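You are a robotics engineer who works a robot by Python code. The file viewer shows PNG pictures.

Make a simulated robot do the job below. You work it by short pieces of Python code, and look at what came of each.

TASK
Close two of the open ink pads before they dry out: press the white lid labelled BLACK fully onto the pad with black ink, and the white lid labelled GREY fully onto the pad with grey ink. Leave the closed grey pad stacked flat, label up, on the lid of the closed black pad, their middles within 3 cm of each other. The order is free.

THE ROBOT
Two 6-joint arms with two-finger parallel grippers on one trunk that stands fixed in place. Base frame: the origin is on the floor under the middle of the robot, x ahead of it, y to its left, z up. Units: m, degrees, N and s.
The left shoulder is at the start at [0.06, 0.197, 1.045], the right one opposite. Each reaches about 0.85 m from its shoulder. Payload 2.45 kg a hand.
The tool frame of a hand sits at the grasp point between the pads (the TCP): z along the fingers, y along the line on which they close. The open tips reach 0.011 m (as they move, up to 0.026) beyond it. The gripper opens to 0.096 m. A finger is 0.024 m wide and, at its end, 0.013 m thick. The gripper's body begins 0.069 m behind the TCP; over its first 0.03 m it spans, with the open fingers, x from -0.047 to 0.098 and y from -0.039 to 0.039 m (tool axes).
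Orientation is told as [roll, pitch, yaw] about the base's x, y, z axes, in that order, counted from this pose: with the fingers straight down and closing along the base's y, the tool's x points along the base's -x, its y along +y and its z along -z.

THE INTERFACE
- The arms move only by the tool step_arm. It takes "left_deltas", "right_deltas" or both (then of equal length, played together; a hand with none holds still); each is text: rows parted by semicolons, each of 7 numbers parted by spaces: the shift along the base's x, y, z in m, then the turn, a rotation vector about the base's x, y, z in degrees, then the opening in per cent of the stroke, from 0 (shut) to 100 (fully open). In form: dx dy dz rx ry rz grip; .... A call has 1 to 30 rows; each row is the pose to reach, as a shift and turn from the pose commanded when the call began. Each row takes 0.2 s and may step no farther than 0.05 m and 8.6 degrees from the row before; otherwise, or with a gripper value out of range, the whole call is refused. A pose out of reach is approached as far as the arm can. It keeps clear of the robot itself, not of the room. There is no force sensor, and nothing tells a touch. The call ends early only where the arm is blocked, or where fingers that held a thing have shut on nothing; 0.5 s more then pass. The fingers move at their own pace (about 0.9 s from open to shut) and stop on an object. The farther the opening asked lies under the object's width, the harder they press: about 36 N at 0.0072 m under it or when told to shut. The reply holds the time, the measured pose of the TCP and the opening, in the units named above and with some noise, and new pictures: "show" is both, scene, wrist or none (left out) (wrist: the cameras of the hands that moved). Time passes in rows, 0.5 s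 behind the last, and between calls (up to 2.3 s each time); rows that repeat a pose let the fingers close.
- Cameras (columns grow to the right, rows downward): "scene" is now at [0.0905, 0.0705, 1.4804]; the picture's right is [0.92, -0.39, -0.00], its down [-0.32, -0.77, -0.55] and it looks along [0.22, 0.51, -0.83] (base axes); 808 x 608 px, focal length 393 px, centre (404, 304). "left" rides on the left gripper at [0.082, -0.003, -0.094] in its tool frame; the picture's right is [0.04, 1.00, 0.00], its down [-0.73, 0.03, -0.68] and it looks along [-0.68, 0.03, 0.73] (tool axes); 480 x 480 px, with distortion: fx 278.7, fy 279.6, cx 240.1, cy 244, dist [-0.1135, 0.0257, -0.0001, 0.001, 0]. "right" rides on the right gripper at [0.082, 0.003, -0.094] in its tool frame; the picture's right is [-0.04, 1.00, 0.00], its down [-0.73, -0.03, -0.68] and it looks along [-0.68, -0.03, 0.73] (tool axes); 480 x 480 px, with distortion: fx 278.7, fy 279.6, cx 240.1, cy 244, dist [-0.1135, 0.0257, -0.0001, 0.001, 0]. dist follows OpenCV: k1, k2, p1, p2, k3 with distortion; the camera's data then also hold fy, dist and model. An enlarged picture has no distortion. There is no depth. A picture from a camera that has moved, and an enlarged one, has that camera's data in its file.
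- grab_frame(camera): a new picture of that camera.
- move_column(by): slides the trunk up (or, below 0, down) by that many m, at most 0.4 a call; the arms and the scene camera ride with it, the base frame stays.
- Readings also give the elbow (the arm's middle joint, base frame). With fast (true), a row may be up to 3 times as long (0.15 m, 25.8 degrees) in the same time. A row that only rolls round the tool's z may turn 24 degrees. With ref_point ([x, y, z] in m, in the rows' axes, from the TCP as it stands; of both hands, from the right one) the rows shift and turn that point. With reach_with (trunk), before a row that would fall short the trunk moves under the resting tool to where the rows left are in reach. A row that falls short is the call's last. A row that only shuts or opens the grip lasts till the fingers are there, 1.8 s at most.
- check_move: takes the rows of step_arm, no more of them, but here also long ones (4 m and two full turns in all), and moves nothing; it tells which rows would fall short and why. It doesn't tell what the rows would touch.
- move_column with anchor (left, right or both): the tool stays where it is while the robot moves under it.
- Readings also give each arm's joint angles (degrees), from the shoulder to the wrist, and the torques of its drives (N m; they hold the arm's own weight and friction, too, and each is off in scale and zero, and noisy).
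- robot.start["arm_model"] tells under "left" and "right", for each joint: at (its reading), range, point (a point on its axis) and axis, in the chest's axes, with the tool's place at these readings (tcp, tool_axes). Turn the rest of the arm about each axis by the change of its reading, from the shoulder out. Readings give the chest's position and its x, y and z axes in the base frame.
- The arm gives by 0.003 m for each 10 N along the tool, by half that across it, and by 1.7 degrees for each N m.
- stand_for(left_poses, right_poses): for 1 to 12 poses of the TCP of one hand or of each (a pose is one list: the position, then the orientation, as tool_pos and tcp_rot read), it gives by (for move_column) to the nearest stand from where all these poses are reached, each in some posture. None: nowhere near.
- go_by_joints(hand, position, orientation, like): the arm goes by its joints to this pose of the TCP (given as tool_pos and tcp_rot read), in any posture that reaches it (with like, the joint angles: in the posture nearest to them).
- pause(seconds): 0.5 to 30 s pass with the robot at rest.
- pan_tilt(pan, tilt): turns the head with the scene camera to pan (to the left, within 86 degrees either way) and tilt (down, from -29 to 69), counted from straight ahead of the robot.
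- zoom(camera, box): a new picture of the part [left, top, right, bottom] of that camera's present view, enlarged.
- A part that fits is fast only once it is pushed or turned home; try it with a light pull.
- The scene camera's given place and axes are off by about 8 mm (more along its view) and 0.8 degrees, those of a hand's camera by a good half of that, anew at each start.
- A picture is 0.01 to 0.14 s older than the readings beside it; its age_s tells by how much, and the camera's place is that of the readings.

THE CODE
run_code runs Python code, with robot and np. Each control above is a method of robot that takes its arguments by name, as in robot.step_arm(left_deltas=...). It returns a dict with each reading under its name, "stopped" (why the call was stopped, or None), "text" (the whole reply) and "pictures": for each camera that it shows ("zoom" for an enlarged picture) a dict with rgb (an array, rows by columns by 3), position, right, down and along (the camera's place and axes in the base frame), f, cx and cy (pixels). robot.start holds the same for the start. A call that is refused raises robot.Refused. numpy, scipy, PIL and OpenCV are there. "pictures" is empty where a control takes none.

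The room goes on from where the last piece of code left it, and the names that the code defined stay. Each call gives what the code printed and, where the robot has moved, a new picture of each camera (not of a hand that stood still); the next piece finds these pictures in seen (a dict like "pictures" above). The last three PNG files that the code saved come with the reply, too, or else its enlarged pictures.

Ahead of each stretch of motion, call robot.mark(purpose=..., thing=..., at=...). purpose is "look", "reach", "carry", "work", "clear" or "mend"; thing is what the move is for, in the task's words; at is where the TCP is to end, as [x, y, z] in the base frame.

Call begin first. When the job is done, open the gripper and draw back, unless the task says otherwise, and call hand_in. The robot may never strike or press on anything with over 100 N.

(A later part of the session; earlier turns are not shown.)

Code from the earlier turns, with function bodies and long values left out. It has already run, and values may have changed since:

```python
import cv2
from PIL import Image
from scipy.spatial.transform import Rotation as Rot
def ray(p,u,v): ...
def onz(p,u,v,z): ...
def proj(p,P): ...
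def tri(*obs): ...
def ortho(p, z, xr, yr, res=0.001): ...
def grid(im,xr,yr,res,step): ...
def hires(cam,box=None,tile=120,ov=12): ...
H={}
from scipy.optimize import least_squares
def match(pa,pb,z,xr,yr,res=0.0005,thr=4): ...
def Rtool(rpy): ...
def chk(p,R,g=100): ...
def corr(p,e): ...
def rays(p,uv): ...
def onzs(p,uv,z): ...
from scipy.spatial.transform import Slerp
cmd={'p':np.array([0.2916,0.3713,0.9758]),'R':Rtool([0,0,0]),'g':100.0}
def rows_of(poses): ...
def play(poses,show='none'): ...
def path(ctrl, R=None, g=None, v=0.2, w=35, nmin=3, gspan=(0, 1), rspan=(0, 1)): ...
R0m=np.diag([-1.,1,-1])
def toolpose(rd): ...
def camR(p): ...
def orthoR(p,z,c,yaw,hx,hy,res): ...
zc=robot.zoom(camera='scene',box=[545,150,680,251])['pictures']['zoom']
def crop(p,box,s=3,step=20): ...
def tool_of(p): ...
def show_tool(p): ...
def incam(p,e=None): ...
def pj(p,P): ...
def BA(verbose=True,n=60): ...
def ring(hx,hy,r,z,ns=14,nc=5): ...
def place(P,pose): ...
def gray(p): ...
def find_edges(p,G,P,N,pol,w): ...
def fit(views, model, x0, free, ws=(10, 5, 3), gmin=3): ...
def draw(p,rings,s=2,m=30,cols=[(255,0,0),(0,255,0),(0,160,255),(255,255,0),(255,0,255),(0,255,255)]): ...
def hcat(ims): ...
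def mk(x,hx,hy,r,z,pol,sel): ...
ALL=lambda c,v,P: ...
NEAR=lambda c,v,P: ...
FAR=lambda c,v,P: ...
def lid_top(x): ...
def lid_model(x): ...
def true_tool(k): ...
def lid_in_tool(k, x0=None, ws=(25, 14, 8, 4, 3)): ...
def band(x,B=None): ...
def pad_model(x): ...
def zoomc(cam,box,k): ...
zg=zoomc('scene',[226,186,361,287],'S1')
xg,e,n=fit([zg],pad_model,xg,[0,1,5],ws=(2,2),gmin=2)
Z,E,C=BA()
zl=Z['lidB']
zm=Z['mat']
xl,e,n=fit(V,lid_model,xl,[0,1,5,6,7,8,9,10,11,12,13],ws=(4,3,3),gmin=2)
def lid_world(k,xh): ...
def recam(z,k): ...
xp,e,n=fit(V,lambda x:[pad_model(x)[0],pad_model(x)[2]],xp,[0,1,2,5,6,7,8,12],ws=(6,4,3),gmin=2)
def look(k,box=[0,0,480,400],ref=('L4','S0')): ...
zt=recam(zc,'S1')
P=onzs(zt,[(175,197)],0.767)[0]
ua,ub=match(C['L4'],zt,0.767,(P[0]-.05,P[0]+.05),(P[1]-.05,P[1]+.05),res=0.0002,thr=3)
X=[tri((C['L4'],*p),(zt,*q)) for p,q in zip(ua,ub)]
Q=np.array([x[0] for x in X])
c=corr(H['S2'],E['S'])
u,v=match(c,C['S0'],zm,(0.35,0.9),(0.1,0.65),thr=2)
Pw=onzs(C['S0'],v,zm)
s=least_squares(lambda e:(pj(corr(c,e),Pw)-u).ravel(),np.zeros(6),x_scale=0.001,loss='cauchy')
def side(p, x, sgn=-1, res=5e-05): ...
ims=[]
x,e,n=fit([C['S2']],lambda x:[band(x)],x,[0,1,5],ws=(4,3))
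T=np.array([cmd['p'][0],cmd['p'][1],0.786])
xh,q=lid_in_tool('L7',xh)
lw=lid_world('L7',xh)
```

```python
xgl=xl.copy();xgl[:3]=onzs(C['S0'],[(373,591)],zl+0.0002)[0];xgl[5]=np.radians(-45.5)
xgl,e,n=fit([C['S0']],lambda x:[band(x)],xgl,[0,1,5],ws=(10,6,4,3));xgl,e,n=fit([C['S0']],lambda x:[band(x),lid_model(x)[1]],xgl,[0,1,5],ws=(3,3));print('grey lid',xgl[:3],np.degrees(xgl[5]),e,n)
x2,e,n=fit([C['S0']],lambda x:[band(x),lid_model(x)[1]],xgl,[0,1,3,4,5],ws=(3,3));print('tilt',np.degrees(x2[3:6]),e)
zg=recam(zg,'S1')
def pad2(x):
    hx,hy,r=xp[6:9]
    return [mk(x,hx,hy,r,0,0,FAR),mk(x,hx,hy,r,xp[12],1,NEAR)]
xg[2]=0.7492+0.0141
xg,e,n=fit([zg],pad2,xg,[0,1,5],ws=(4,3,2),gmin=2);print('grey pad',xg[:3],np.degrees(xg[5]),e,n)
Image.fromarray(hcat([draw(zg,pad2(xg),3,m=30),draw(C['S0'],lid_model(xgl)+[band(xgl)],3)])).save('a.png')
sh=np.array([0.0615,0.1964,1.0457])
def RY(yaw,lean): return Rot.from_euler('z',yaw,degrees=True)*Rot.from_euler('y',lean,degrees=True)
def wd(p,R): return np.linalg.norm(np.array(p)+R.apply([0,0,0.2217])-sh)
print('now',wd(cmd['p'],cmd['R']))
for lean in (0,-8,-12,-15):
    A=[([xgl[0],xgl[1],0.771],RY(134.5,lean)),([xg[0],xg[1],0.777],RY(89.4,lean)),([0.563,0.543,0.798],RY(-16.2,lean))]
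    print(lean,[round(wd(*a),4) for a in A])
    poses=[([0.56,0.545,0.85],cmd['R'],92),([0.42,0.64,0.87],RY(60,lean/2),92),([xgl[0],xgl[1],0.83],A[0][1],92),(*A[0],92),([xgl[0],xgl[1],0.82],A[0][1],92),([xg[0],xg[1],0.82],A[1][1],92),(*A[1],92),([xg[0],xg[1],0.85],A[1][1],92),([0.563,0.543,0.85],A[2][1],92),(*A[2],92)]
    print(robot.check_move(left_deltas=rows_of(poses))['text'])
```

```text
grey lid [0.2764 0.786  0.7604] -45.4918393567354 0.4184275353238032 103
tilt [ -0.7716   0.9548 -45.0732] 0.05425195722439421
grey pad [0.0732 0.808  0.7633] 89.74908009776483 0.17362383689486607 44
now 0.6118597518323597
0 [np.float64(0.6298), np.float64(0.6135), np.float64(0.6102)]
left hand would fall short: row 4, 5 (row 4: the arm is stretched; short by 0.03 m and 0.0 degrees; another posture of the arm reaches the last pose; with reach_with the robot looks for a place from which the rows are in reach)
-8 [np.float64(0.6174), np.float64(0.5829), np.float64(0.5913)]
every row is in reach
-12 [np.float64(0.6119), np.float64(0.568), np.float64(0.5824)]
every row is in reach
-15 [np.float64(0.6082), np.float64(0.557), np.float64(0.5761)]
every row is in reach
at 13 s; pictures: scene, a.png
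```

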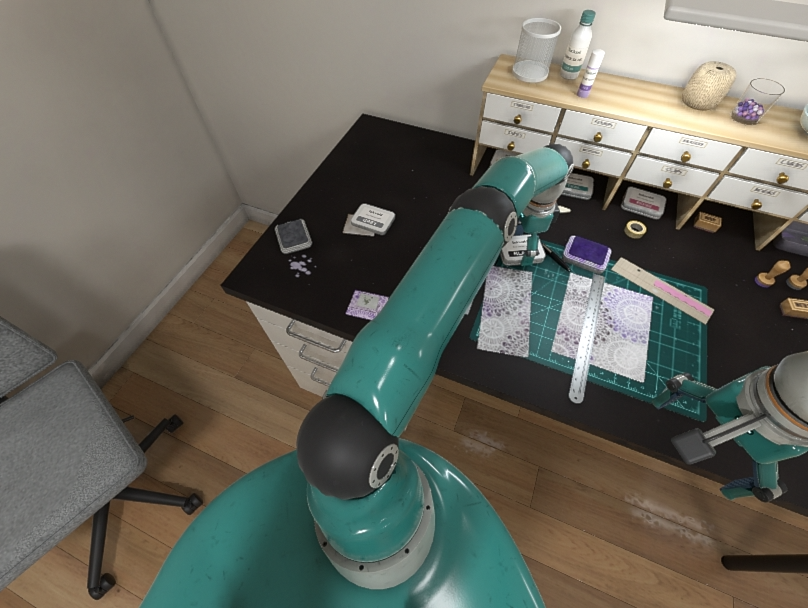

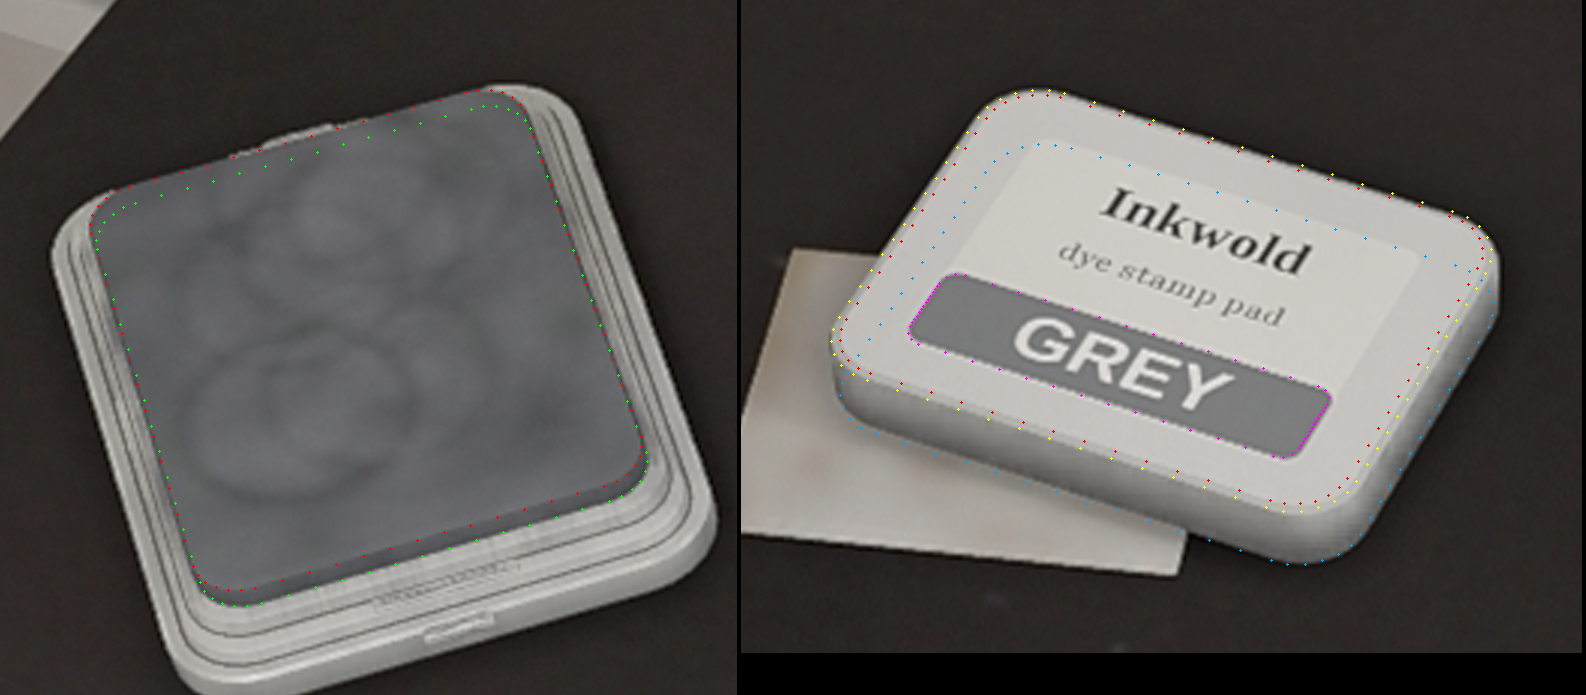

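```python
LEAN=-13
T=np.array([cmd['p'][0],cmd['p'][1],0.779])
robot.mark(purpose='carry',thing='closed black pad',at=list(T))
r=play(path([T],v=0.03,nmin=2))
Rlid=Rot.from_euler('xyz',[-0.77,0.95,-45.07],degrees=True)*Rot.from_euler('z',180,degrees=True)
Rg=Rlid*Rot.from_euler('y',LEAN,degrees=True)
G=np.array([0.2762,0.7853,0.7612])+Rlid.apply([-0.003,0,0.012])
robot.mark(purpose='clear',thing='closed black pad',at=list(T))
r=play([(T,cmd['R'],92)])
p0=cmd['p'];T=G+[0,0,0.028]
ps=path([[p0[0],p0[1],0.88],[p0[0]-0.03,p0[1]-0.0,0.88],[T[0]+0.02,T[1]-0.04,0.89],T],Rg,v=0.2,w=60,rspan=(0.1,0.97))
# limit the turn per row
def maxstep(ps):
    A=[(cmd['p'],cmd['R'],0)]+ps
    return max(np.linalg.norm(b[0]-a[0]) for a,b in zip(A,A[1:])),max(np.degrees((b[1]*a[1].inv()).magnitude()) for a,b in zip(A,A[1:]))
def path2(ctrl,R,n,rspan=(0,1),acc=0.18):
    P=np.array([cmd['p']]+[np.array(c,float) for c in ctrl]);t=np.linspace(0,1,400)[:,None,None];Q=np.repeat(P[None],400,0)
    while Q.shape[1]>1: Q=Q[:,:-1]*(1-t)+Q[:,1:]*t
    Q=Q[:,0];s=np.r_[0,np.cumsum(np.linalg.norm(np.diff(Q,axis=0),axis=1))];s/=s[-1]
    tt=(np.arange(n)+.5)/n;vv=np.minimum(1,np.minimum(tt,1-tt)/acc);U=np.cumsum(vv)/vv.sum();sl=Slerp([0,1],Rot.concatenate([cmd['R'],R]))
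    return [(np.array([np.interp(u,s,Q[:,k]) for k in range(3)]),sl(float(np.clip((u-rspan[0])/(rspan[1]-rspan[0]),0,1))),cmd['g']) for u in U]
ps=path2([[p0[0],p0[1],0.88],[p0[0]-0.03,p0[1],0.88],[T[0]+0.02,T[1]-0.04,0.89],T],Rg,24,rspan=(0.07,1),acc=0.15)
print(maxstep(ps));print(np.array([[*p,R.as_euler('xyz',degrees=True)[2],wd(p,R)] for p,R,g in ps]))
c=robot.check_move(left_deltas=rows_of(ps))['text'];print(len(ps),c)
if 'every row' in c and maxstep(ps)[1]<8.6:
    robot.mark(purpose='reach',thing='white lid labelled GREY',at=list(T))
    r=play(ps)
    H['L8']=hires('left',[0,0,480,400]);print(show_tool(H['L8']))
    Image.fromarray(H['L8']['rgb']).save('a.png')
```

```text
stopped None | cmd [0.5633 0.5441 0.779 ] [  0.1   0.2 -16.2] | err mm [-0.9 -1.5  2.5]
time_s: 14.3
left_tool_pos: [0.5624, 0.5426, 0.7815]
left_tcp_rot: [0.0, 0.2, -16.2]
left_grip_width: 0.0749
left_joint angles: [34.1, 65.6, 0.0, 36.4, -18.0, 67.4, -44.8]
left_joint torques: [-6.67, -27.08, 0.26, -5.46, -0.14, 0.0, -0.01]
left_elbow: [0.3274, 0.4024, 1.0843]
left joints allow a turn about the tool's z of: [120.0, -210.0]
trunk travel left (down, up): [-0.52, 0.07]
chest position: [0.0004, 0.0008, 1.0432]
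chest axes: [[1.0, 0.0, -0.0006], [0.0, 1.0, 0.0001], [0.0006, -0.0001, 1.0]]
stopped None | cmd [0.5633 0.5441 0.779 ] [  0.1   0.2 -16.2] | err mm [-0.6  0.3  1.4]
time_s: 15.1
left_tool_pos: [0.5627, 0.5444, 0.7804]
left_tcp_rot: [0.0, 0.2, -16.1]
left_grip_width: 0.0881
left_joint angles: [34.1, 65.9, 0.0, 35.8, -18.0, 67.8, -44.9]
left_joint torques: [-7.32, -27.35, 0.23, -6.21, -0.17, 0.01, 0.1]
left_elbow: [0.3277, 0.4034, 1.0804]
left joints allow a turn about the tool's z of: [120.0, -210.0]
trunk travel left (down, up): [-0.52, 0.07]
chest position: [0.0005, 0.0008, 1.0431]
chest axes: [[1.0, 0.0, -0.0007], [0.0, 1.0, 0.0], [0.0007, 0.0, 1.0]]
(np.float64(0.02199042924617636), np.float64(7.955519741323159))
[[  0.5633   0.5441   0.7821 -16.2      0.6121]
 [  0.5631   0.5441   0.7912 -16.2      0.6114]
 [  0.562    0.5444   0.8064 -16.2      0.61  ]
 [  0.5573   0.5465   0.8271  -9.9561   0.6045]
 [  0.5465   0.5525   0.8451  -2.0682   0.5966]
 [  0.531    0.5624   0.857    5.8131   0.5879]
 [  0.5139   0.5743   0.864   13.6874   0.5798]
 [  0.4965   0.587    0.8682  21.5553   0.5727]
 [  0.4791   0.6003   0.8705  29.4186   0.5669]
 [  0.4618   0.6138   0.8715  37.28     0.5623]
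 [  0.4446   0.6275   0.8716  45.1433   0.559 ]
 [  0.4276   0.6414   0.8709  53.013    0.557 ]
 [  0.4107   0.6554   0.8694  60.8939   0.5562]
 [  0.394    0.6696   0.8672  68.7913   0.5567]
 [  0.3776   0.6839   0.8643  76.7099   0.5585]
 [  0.3613   0.6982   0.8605  84.6541   0.5616]
 [  0.3454   0.7126   0.8559  92.6272   0.5659]
 [  0.3299   0.7271   0.8501 100.6314   0.5716]
 [  0.3149   0.7415   0.8429 108.6672   0.5785]
 [  0.3009   0.7557   0.8337 116.7336   0.5867]
 [  0.2889   0.769    0.822  124.6025   0.5958]
 [  0.2821   0.7775   0.8113 130.237    0.6028]
 [  0.2793   0.7819   0.8038 133.6224   0.6072]
 [  0.2786   0.7831   0.8011 134.7515   0.6086]]
24 every row is in reach
stopped None | cmd [0.2786 0.7831 0.8011] [  0.79 -13.95 134.75] | err mm [ 0.4 -0.5 -0.2]
time_s: 20.4
left_tool_pos: [0.279, 0.7826, 0.8009]
left_tcp_rot: [0.9, -13.9, 134.7]
left_grip_width: 0.0881
left_joint angles: [63.9, 56.3, 0.0, 39.2, -24.4, 64.2, 79.5]
left_joint torques: [-3.11, -28.02, 0.3, -6.33, -0.65, -0.19, -0.01]
left_elbow: [0.1919, 0.5037, 1.1005]
left joints allow a turn about the tool's z of: [250.0, -90.0]
trunk travel left (down, up): [-0.52, 0.07]
chest position: [0.0004, 0.0009, 1.0431]
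chest axes: [[1.0, 0.0, -0.0005], [0.0, 1.0, -0.0001], [0.0005, 0.0001, 1.0]]
(array([0.2793, 0.7835, 0.8008]), array([  0.89, -13.64, 134.57]))
at 20 s; pictures: scene, left, a.png
```

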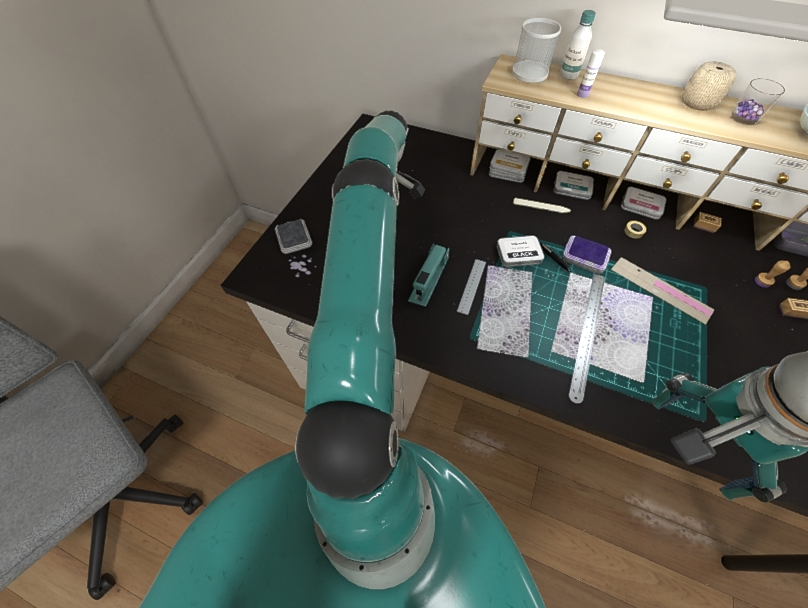

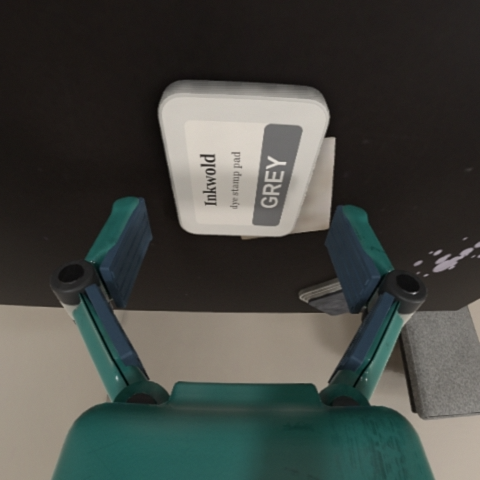

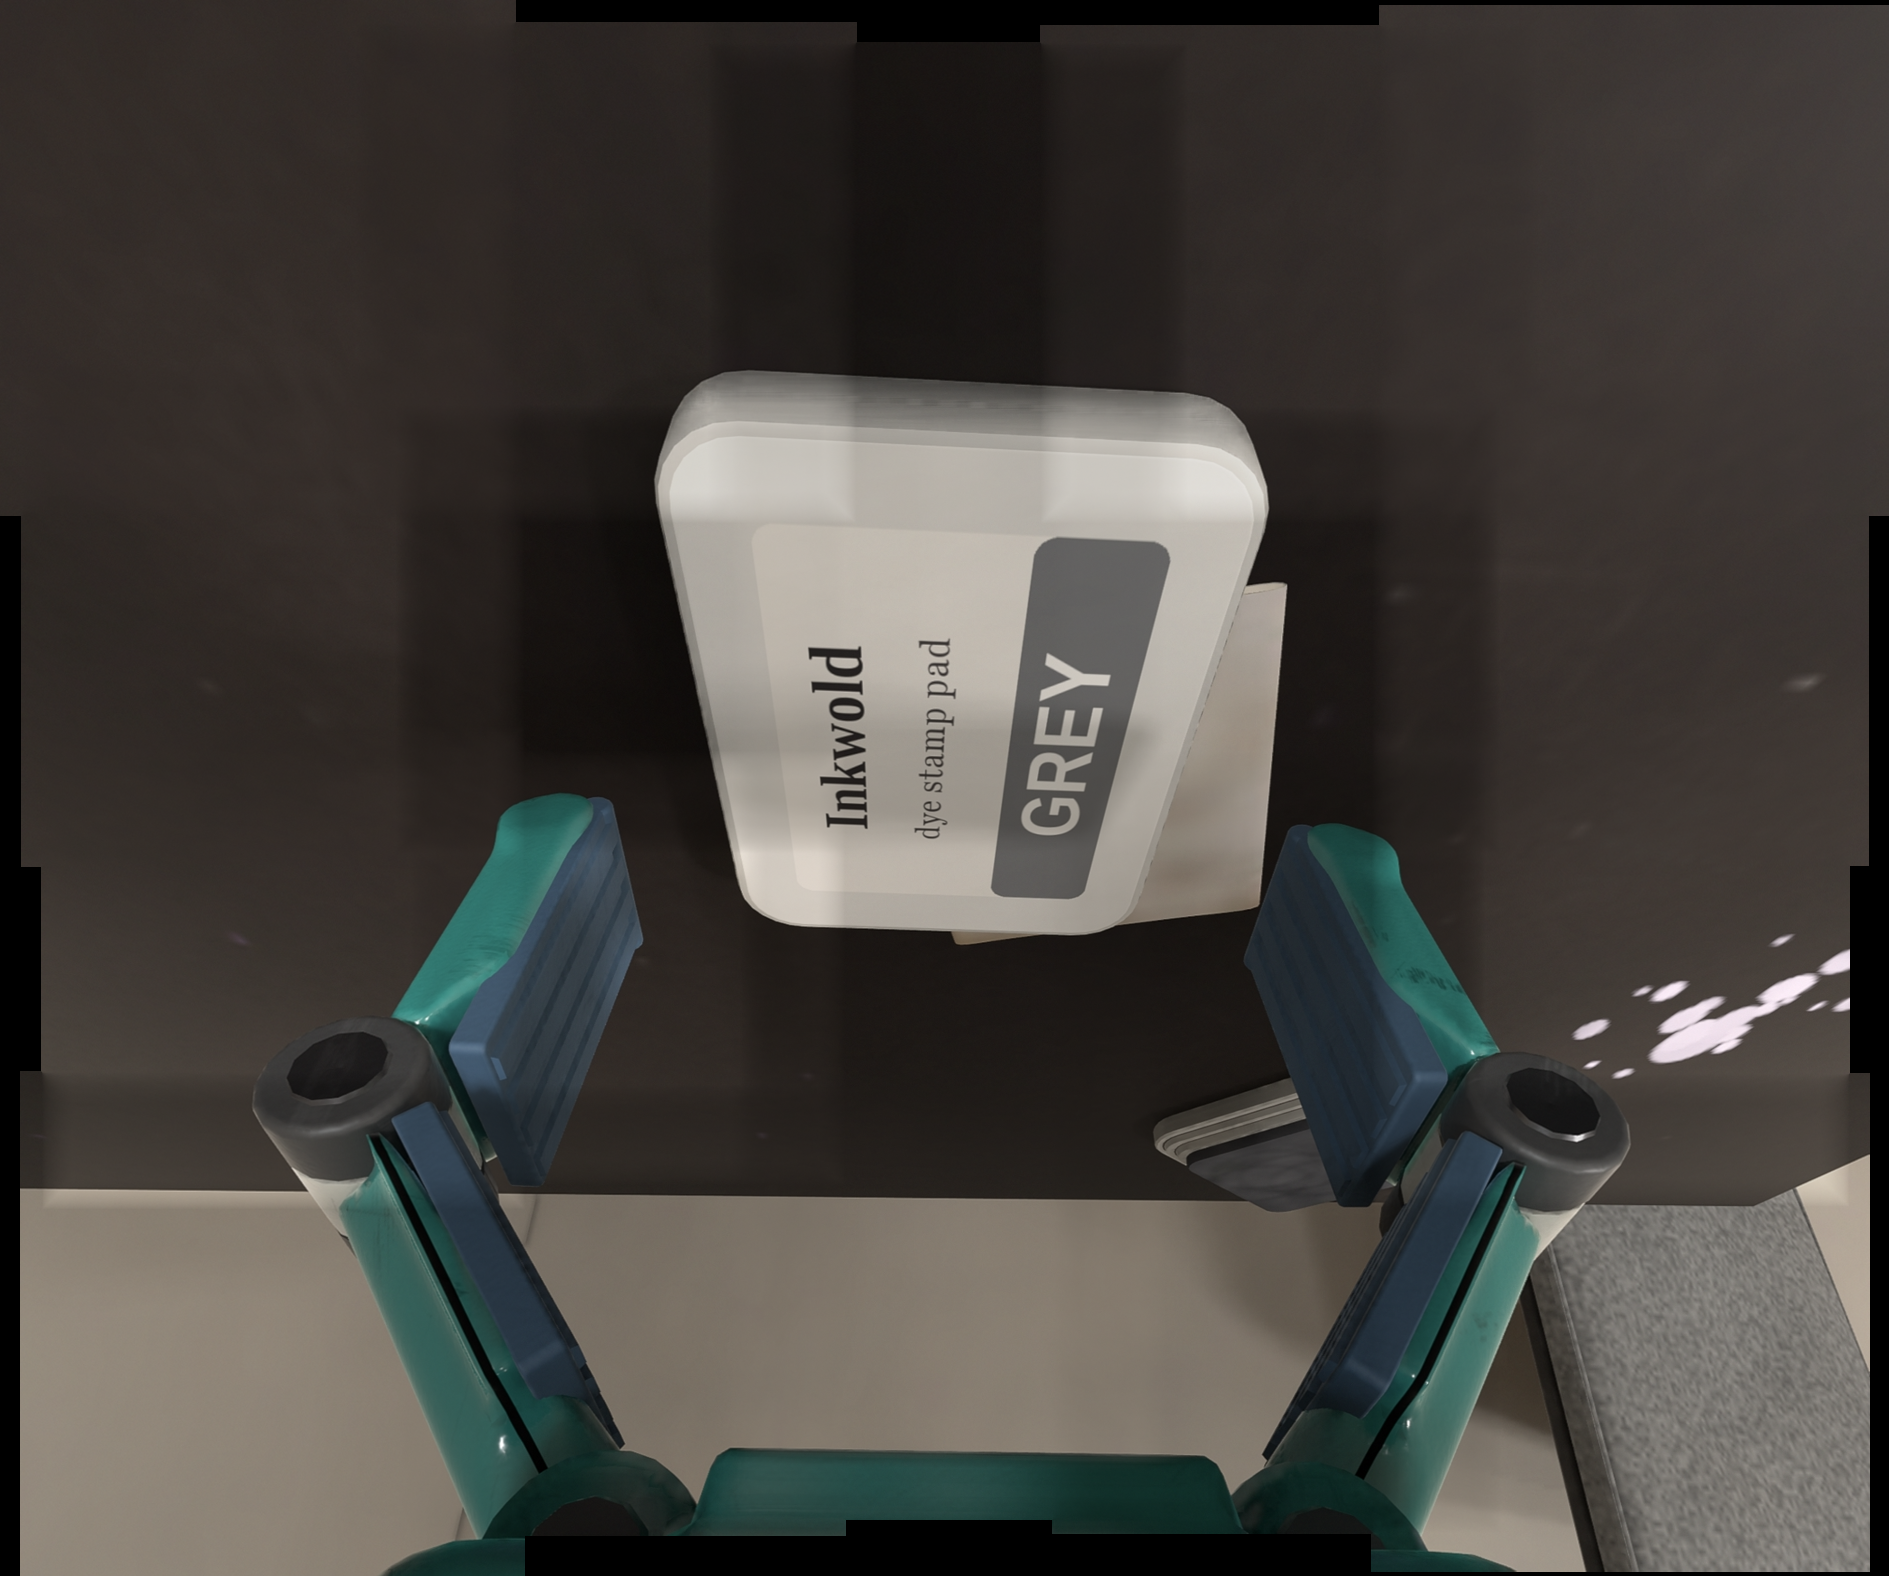

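```python
C['L8']=corr(H['L8'],E['L'])
def to_hand(k,x):
    t,R=true_tool(k);R=R@R0m
    return np.r_[R.T@(x[:3]-t),Rot.from_matrix(R.T@Rot.from_euler('xyz',x[3:6]).as_matrix()).as_euler('xyz')]
def lid_in_tool(k,x0,ws=(25,14,8,4,3)):
    q=incam(H[k],E['L']);q=dict(q,**{a:R0m@q[a] for a in('position','right','down','along')})
    x=xl.copy();x[:6]=x0[:6]
    m=lambda x:[mk(x,x[6],x[7],x[8],0,-1,NEAR),lid_model(x)[1],band(x)]
    x,e,n=fit([q],lambda x:[band(x)],x,[0,1,2,5],ws=ws)
    x,e,n=fit([q],m,x,[0,1,2,3,4,5],ws=(5,4,3))
    print('lid in hand mm',(x[:3]*1000).round(2),'deg',np.degrees(x[3:6]).round(2),'res',round(e,2),n);return x,q
xh,q=lid_in_tool('L8',to_hand('L8',np.r_[0.2762,0.7853,0.7612,np.radians([-0.77,0.95,-45.07])]))
lw=lid_world('L8',xh);print('lid world',lw[:3],np.degrees(lw[3:]),true_tool('L8')[0])
Image.fromarray(draw(q,lid_model(xh)+[band(xh)],1.5,m=40)).save('a.png')
Image.fromarray(robot.zoom(camera='scene',box=[470,205,590,295])['pictures']['zoom']['rgb']).save('b.png')
```

```text
lid in hand mm [ -5.7   -0.44 -39.42] deg [  -0.21  -12.78 -180.03] res 0.35 136
lid world [0.2766 0.7861 0.7611] [ -1.0787   0.8656 -45.2581] [0.2793 0.7835 0.8008]
at 20 s; pictures: a.png, b.png
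```

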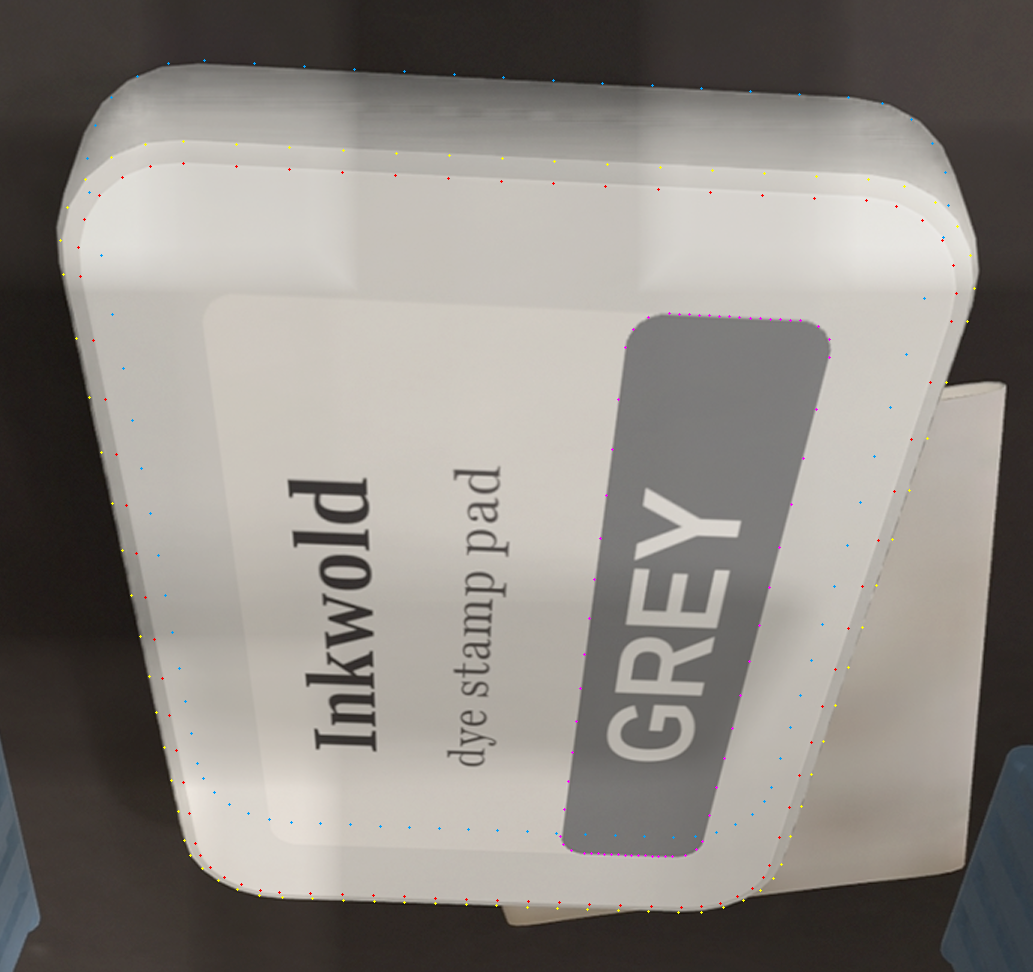

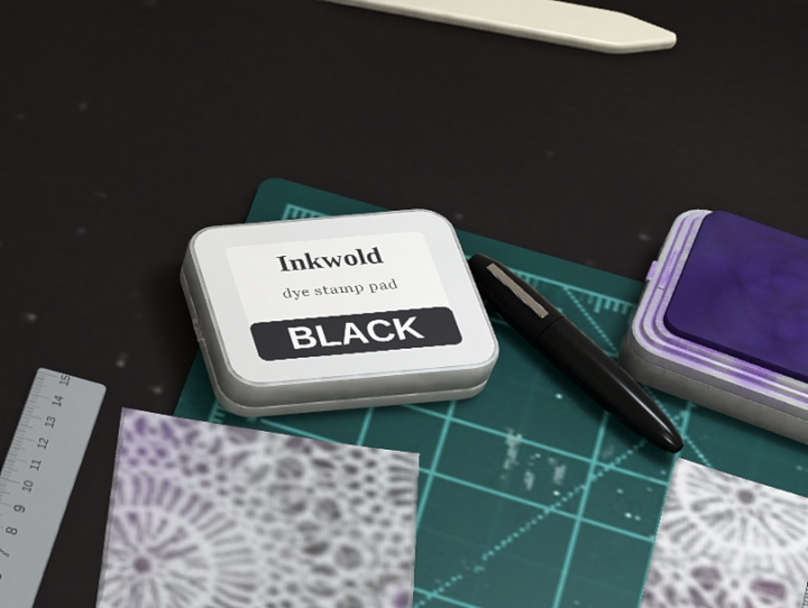

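```python
T=cmd['p']+np.array([0.0001,0.0003,-0.0282])
ps=path([T],v=0.06);ps.append((T,cmd['R'],66))
c=robot.check_move(left_deltas=rows_of(ps))['text'];print(len(ps),c)
if 'every row' in c:
    robot.mark(purpose='reach',thing='white lid labelled GREY',at=list(T))
    r=play(ps)
    H['L9']=hires('left',[110,50,380,330]);print(show_tool(H['L9']));C['L9']=corr(H['L9'],E['L'])
    xh,q=lid_in_tool('L9',to_hand('L9',lw))
    lw9=lid_world('L9',xh);print('lid world',lw9[:3],np.degrees(lw9[3:]))
    Image.fromarray(draw(q,lid_model(xh)+[band(xh)],1.1,m=120)).save('a.png')
```

```text
5 every row is in reach
stopped None | cmd [0.2787 0.7834 0.7729] [  0.79 -13.95 134.75] | err mm [-0.2  0.1  2.2]
time_s: 23.0
left_tool_pos: [0.2785, 0.7835, 0.7751]
left_tcp_rot: [0.8, -13.9, 134.6]
left_grip_width: 0.0752
left_joint angles: [64.3, 59.7, 0.0, 37.4, -24.5, 62.5, 79.7]
left_joint torques: [-4.0, -26.17, 0.28, -6.07, -0.26, -0.02, 0.08]
left_elbow: [0.1912, 0.5064, 1.0798]
left joints allow a turn about the tool's z of: [250.0, -90.0]
trunk travel left (down, up): [-0.52, 0.07]
chest position: [0.0002, 0.0006, 1.0432]
chest axes: [[1.0, 0.0, -0.0003], [0.0, 1.0, 0.0002], [0.0003, -0.0002, 1.0]]
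(array([0.2784, 0.7831, 0.7733]), array([  0.82, -13.58, 134.7 ]))
lid in hand mm [  0.5   -0.06 -13.27] deg [ -0.49 -12.91 180.05] res 0.4 129
lid world [0.2758 0.7855 0.7605] [ -1.2775   0.6692 -45.0683]
at 23 s; pictures: scene, left, a.png
```

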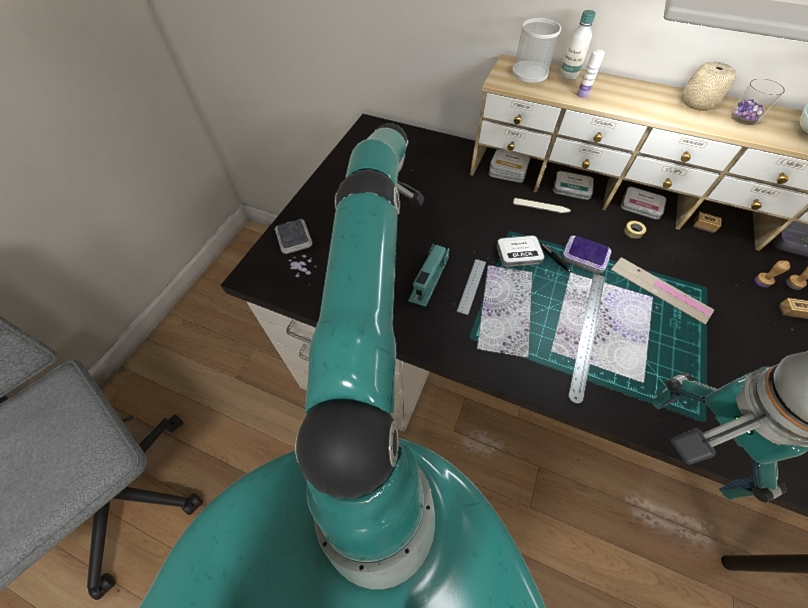

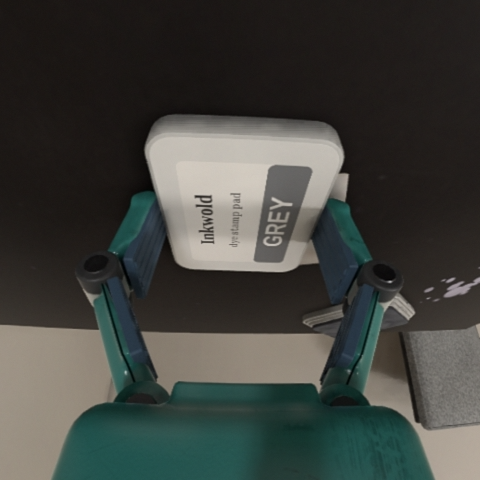

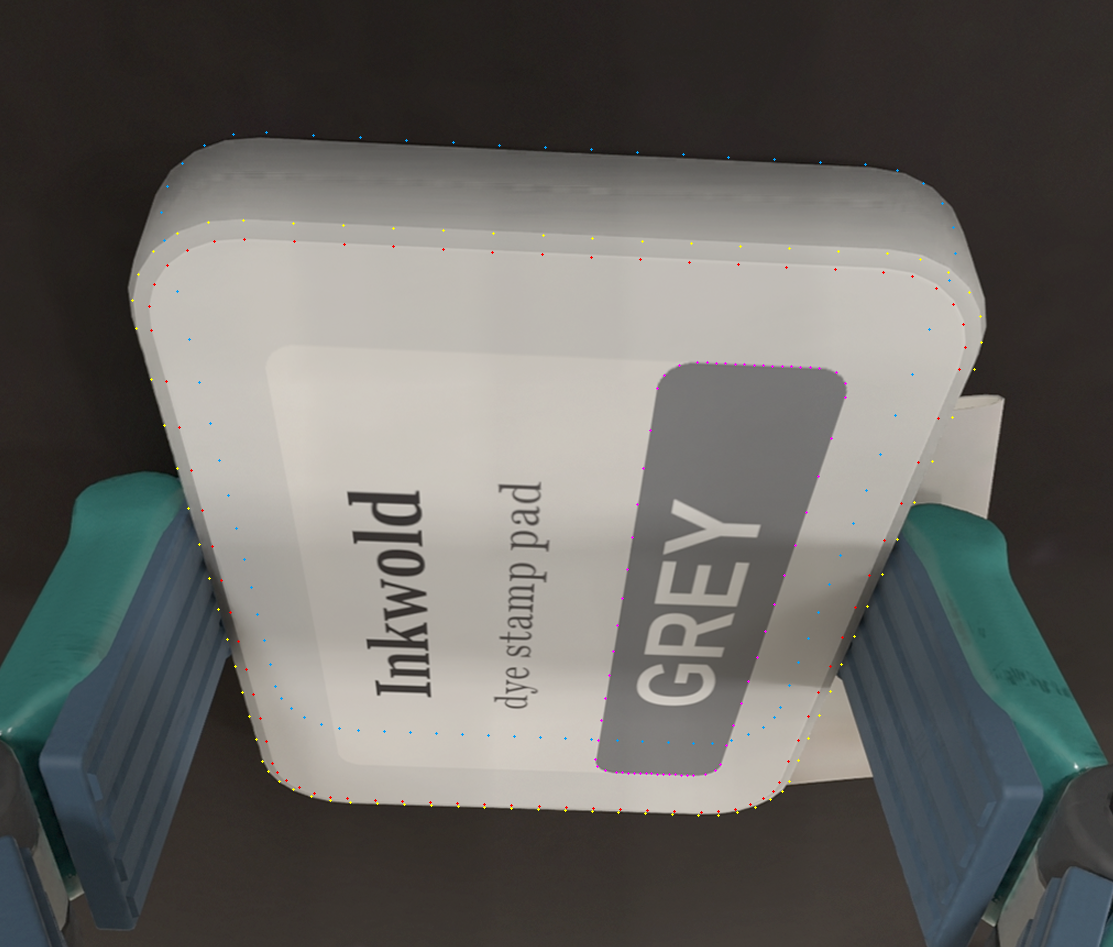

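```python
def tool_for(p,yaw,xh):
    R=Rot.from_euler('z',yaw,degrees=True)*Rot.from_euler('xyz',xh[3:6]).inv();return np.array(p)-R.apply(xh[:3]),R
T,R=tool_for([xg[0],xg[1],0.7672+0.04],np.degrees(xg[5])-180,xh)
p0=cmd['p']
ps=path([[p0[0],p0[1],0.85],[T[0]+0.03,T[1],0.855],T],R,v=0.16)
c=robot.check_move(left_deltas=rows_of(ps))['text'];print(len(ps),c,maxstep(ps))
if 'every row' in c:
    robot.mark(purpose='carry',thing='white lid labelled GREY',at=list(T))
    r=play(ps)
    H['L10']=hires('left',[0,0,480,400]);print(show_tool(H['L10']));C['L10']=corr(H['L10'],E['L'])
    Image.fromarray(H['L10']['rgb']).save('a.png')
    xh,q=lid_in_tool('L10',xh);lw=lid_world('L10',xh);print('lid world',lw[:3],np.degrees(lw[3:]))
    im=grid(orthoR(C['L10'],xg[2]-0.0093,lw[:2],np.degrees(lw[5])+180,0.06,0.05,0.0001),(-.06,.06),(-.05,.05),0.0001,0.005)
    Image.fromarray((255*(im[750:]/255)**0.7).astype(np.uint8)).resize((2000,900),Image.BICUBIC).save('b.png')
```

```text
12 every row is in reach (np.float64(0.030009632168204677), np.float64(5.6056548612868005))
stopped None | cmd [0.073  0.8045 0.82  ] [ -0.49 -12.91  89.81] | err mm [-3.2 -0.  -0.4]
time_s: 25.7
left_tool_pos: [0.0698, 0.8045, 0.8196]
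left_tcp_rot: [-0.4, -13.1, 89.9]
left_grip_width: 0.0752
left_joint angles: [89.0, 40.1, 0.0, 66.8, 0.0, 40.0, 0.7]
left_joint torques: [-0.33, -26.91, 0.34, -6.22, -0.15, -0.56, 0.12]
left_elbow: [0.0641, 0.5055, 1.1813]
left joints allow a turn about the tool's z of: [170.0, -170.0]
trunk travel left (down, up): [-0.52, 0.07]
chest position: [0.0002, 0.0009, 1.0431]
chest axes: [[1.0, 0.0, -0.0004], [0.0, 1.0, -0.0001], [0.0004, 0.0001, 1.0]]
(array([0.0713, 0.8043, 0.8198]), array([ -0.47, -12.89,  89.79]))
lid in hand mm [  0.43  -0.06 -13.23] deg [ -0.56 -12.95 180.09] res 0.43 128
lid world [0.0715 0.8077 0.807 ] [ -0.0761  -0.0689 -90.2277]
at 26 s; pictures: scene, left, a.png, b.png
```

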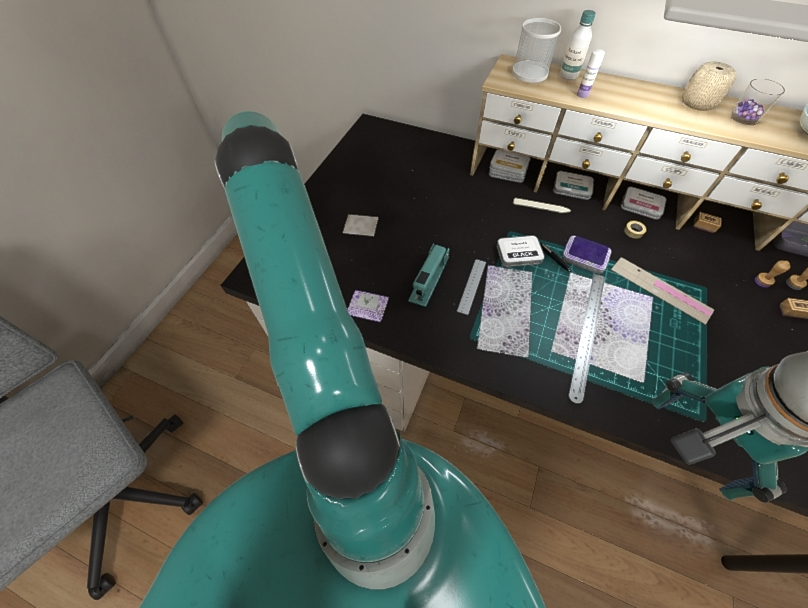

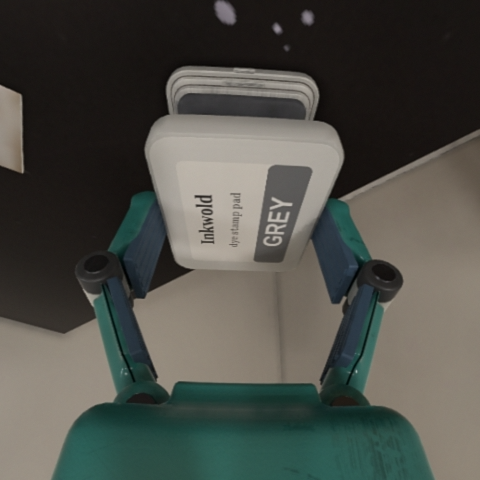

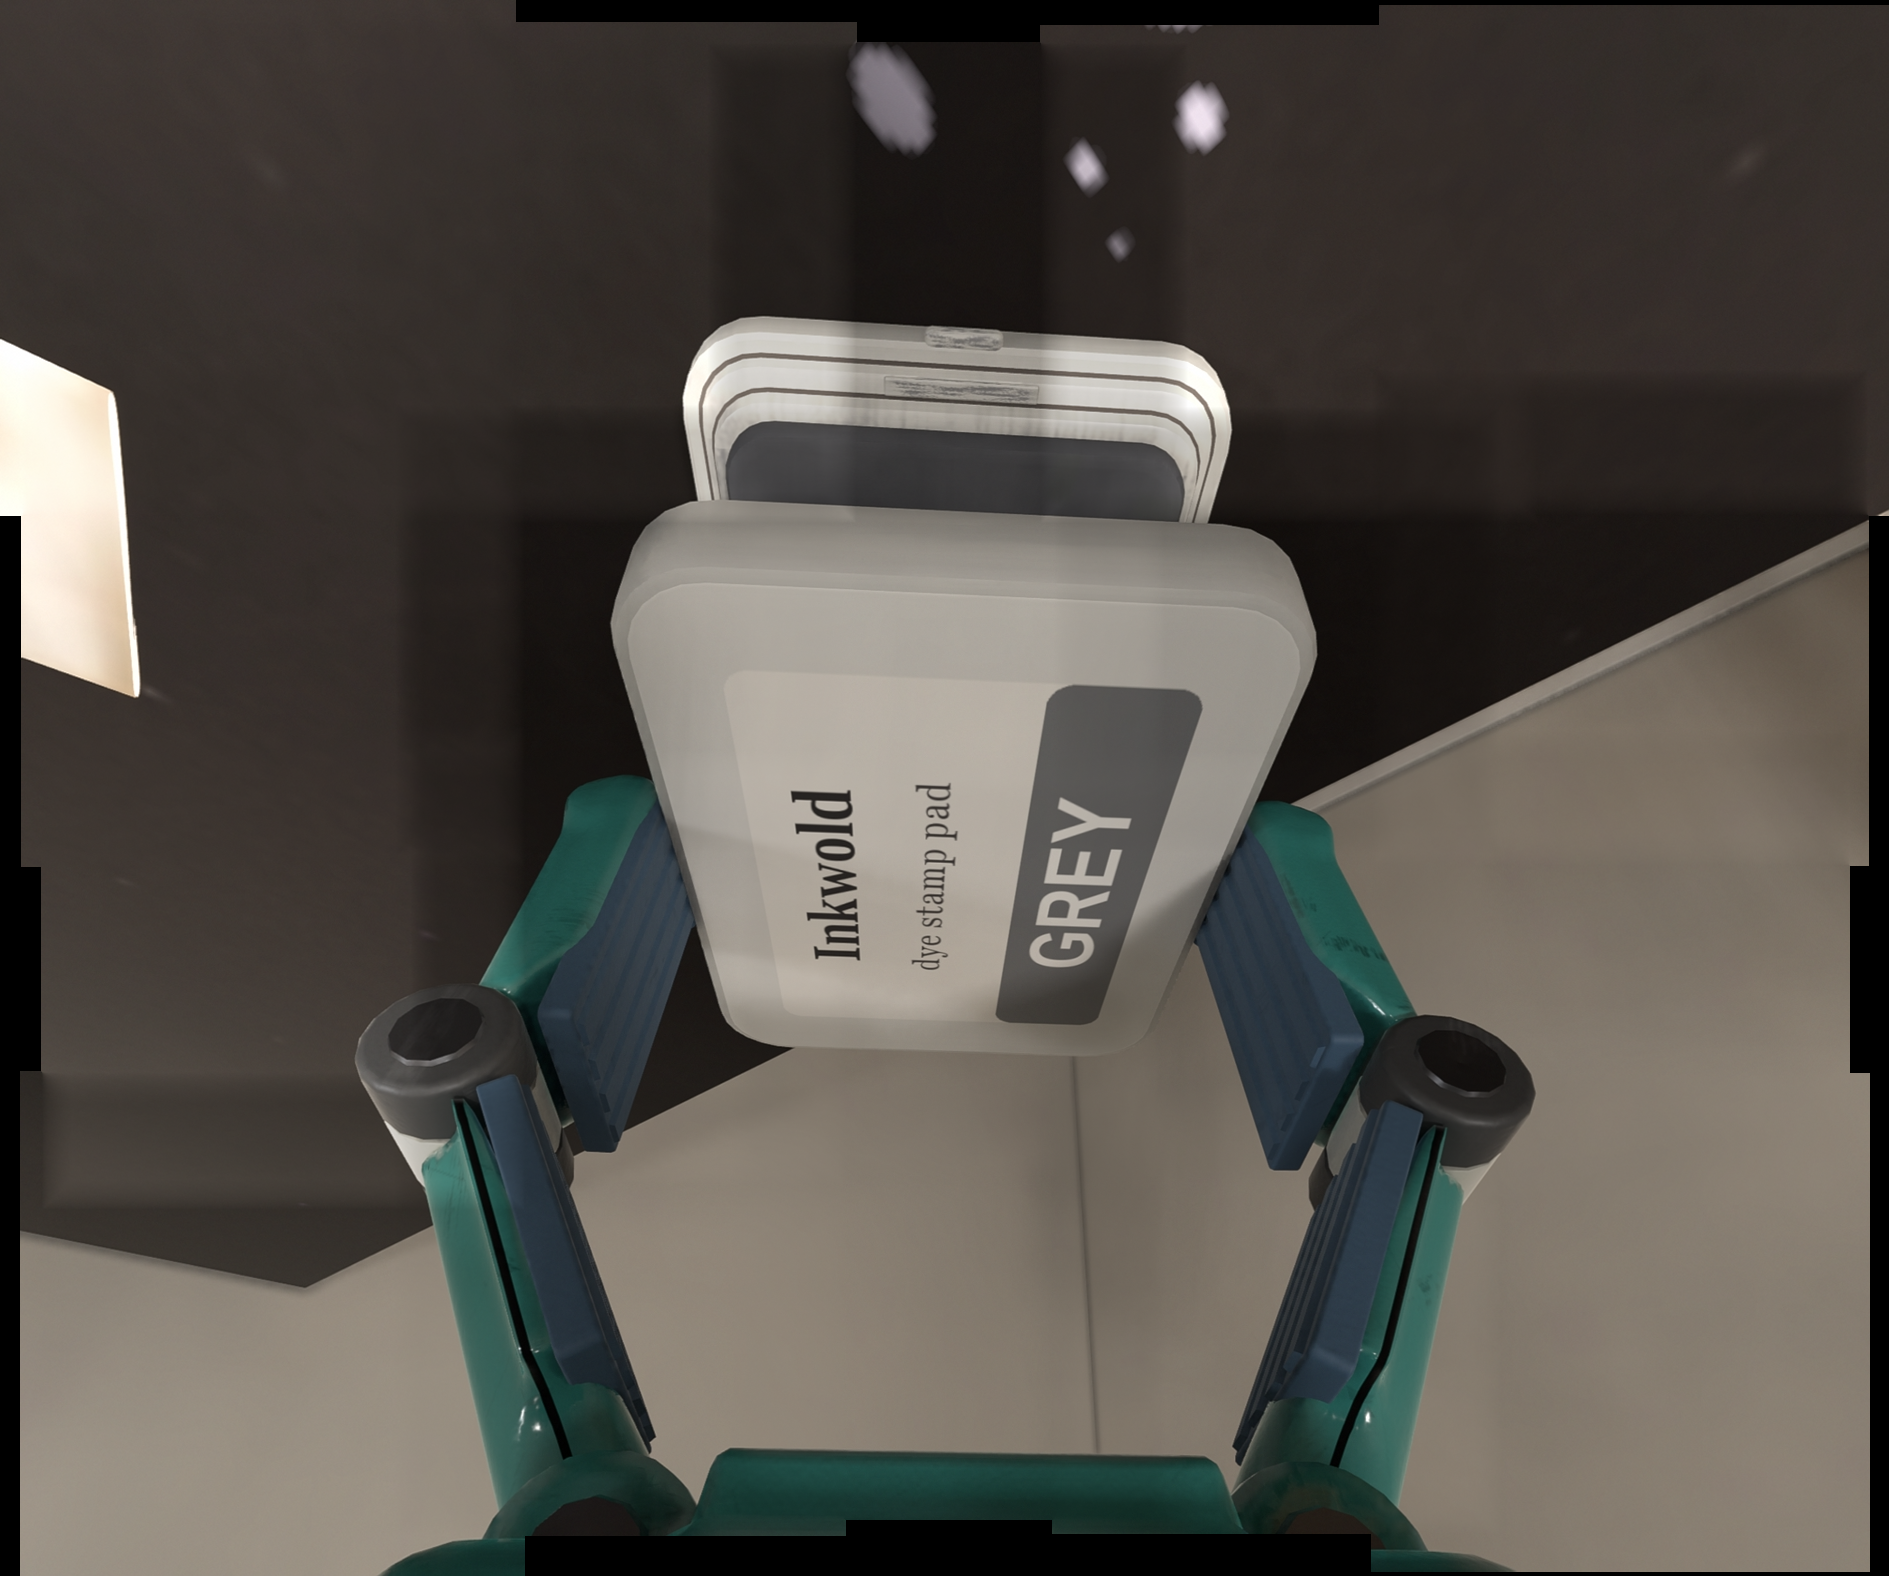

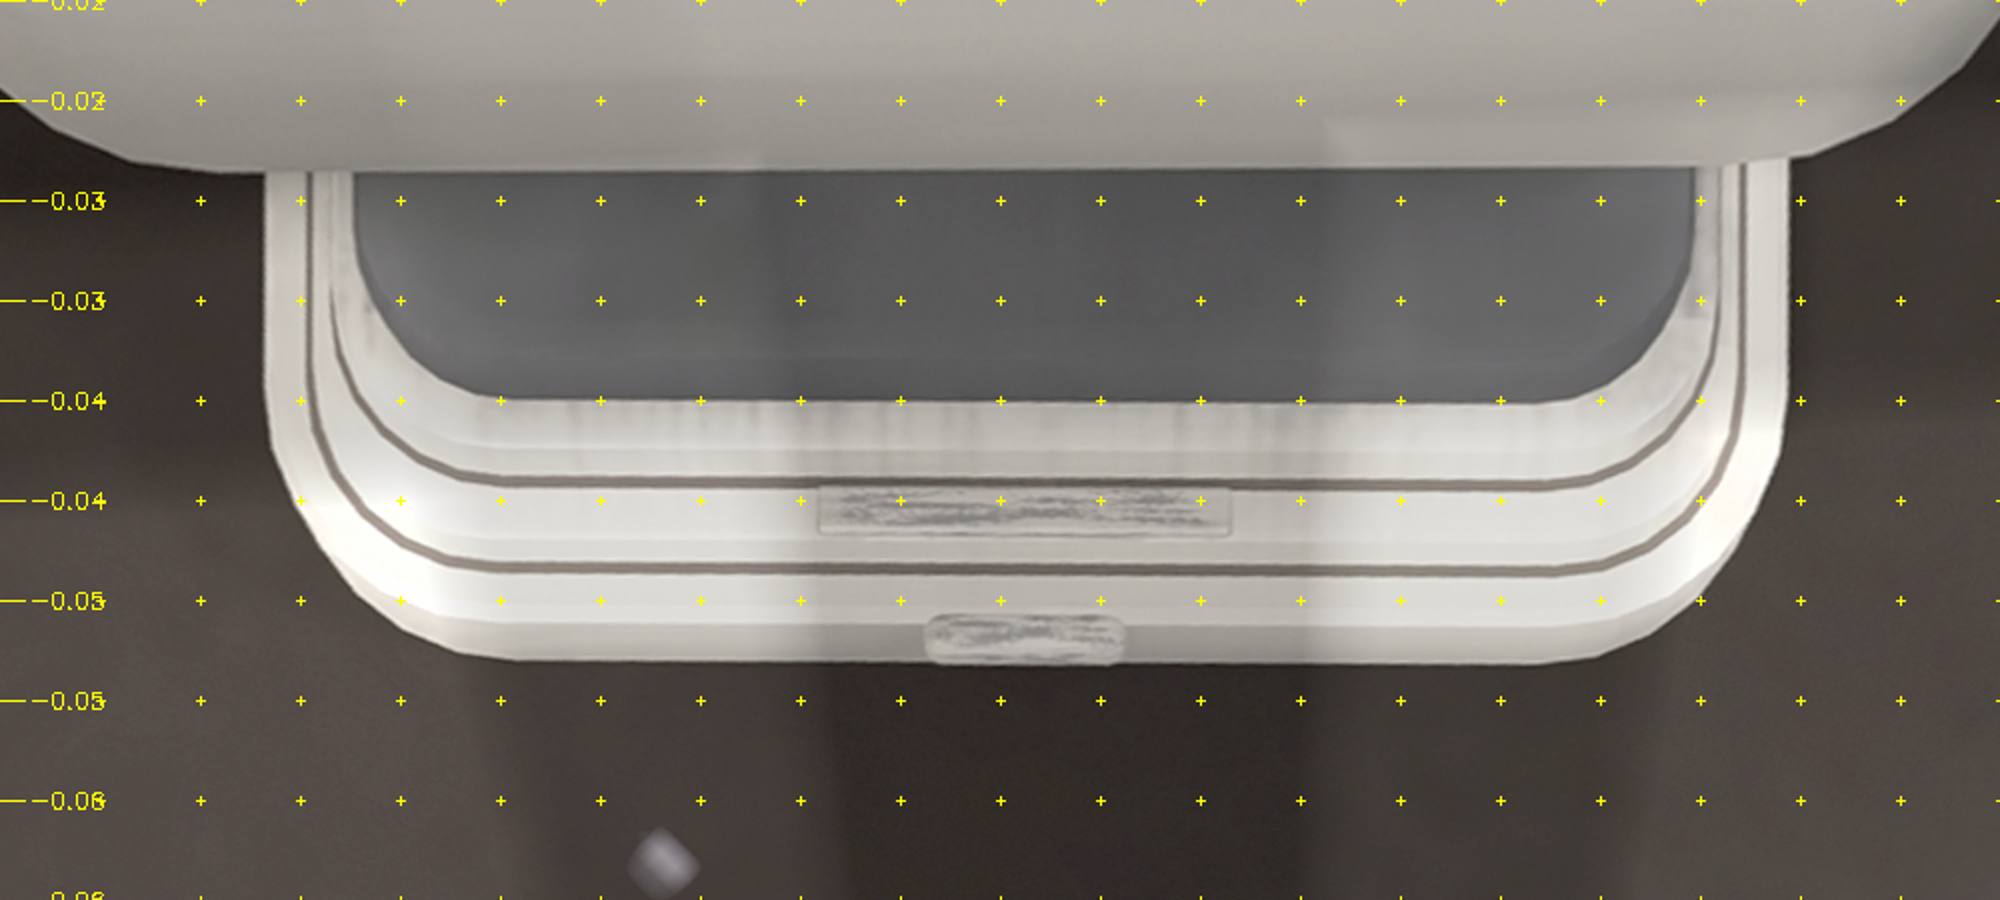

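```python
T=cmd['p']+np.array([0.0010,0.0016,-0.031])
R=Rtool([-0.15,-12.95,89.55])
robot.mark(purpose='carry',thing='white lid labelled GREY',at=list(T))
r=play(path([T],R,v=0.05))
def look2(k):
    global xh,lw
    H[k]=hires('left',[110,0,380,330]);print(show_tool(H[k]));C[k]=corr(H[k],E['L'])
    xh,q=lid_in_tool(k,xh);lw=lid_world(k,xh);print('lid world',lw[:3],np.degrees(lw[3:]))
    im=grid(orthoR(C[k],xg[2]-0.009,lw[:2],np.degrees(lw[5])+180,0.06,0.05,0.0001),(-.06,.06),(-.05,.05),0.0001,0.005)
    Image.fromarray(im[750:]).resize((2000,900),Image.BICUBIC).save('b.png')
look2('L11')
```

```text
stopped None | cmd [0.074  0.8061 0.789 ] [ -0.15 -12.95  89.55] | err mm [-1.2  0.5  0.3]
time_s: 27.2
left_tool_pos: [0.0728, 0.8066, 0.7893]
left_tcp_rot: [-0.1, -13.1, 89.5]
left_grip_width: 0.0752
left_joint angles: [88.7, 43.9, 0.0, 65.4, -0.7, 37.6, 1.1]
left_joint torques: [-0.26, -27.15, 0.29, -6.15, -0.05, -0.35, 0.14]
left_elbow: [0.0647, 0.5123, 1.1622]
left joints allow a turn about the tool's z of: [170.0, -170.0]
trunk travel left (down, up): [-0.52, 0.07]
chest position: [0.0002, 0.0008, 1.0431]
chest axes: [[1.0, 0.0, -0.0003], [0.0, 1.0, 0.0], [0.0003, 0.0, 1.0]]
(array([0.0733, 0.8072, 0.7892]), array([ -0.18, -12.91,  89.48]))
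lid in hand mm [  0.47  -0.06 -13.27] deg [ -0.52 -12.93 180.08] res 0.31 129
lid world [0.0734 0.8106 0.7764] [ -0.325   -0.0138 -90.4761]
at 27 s; pictures: scene, left, b.png
```

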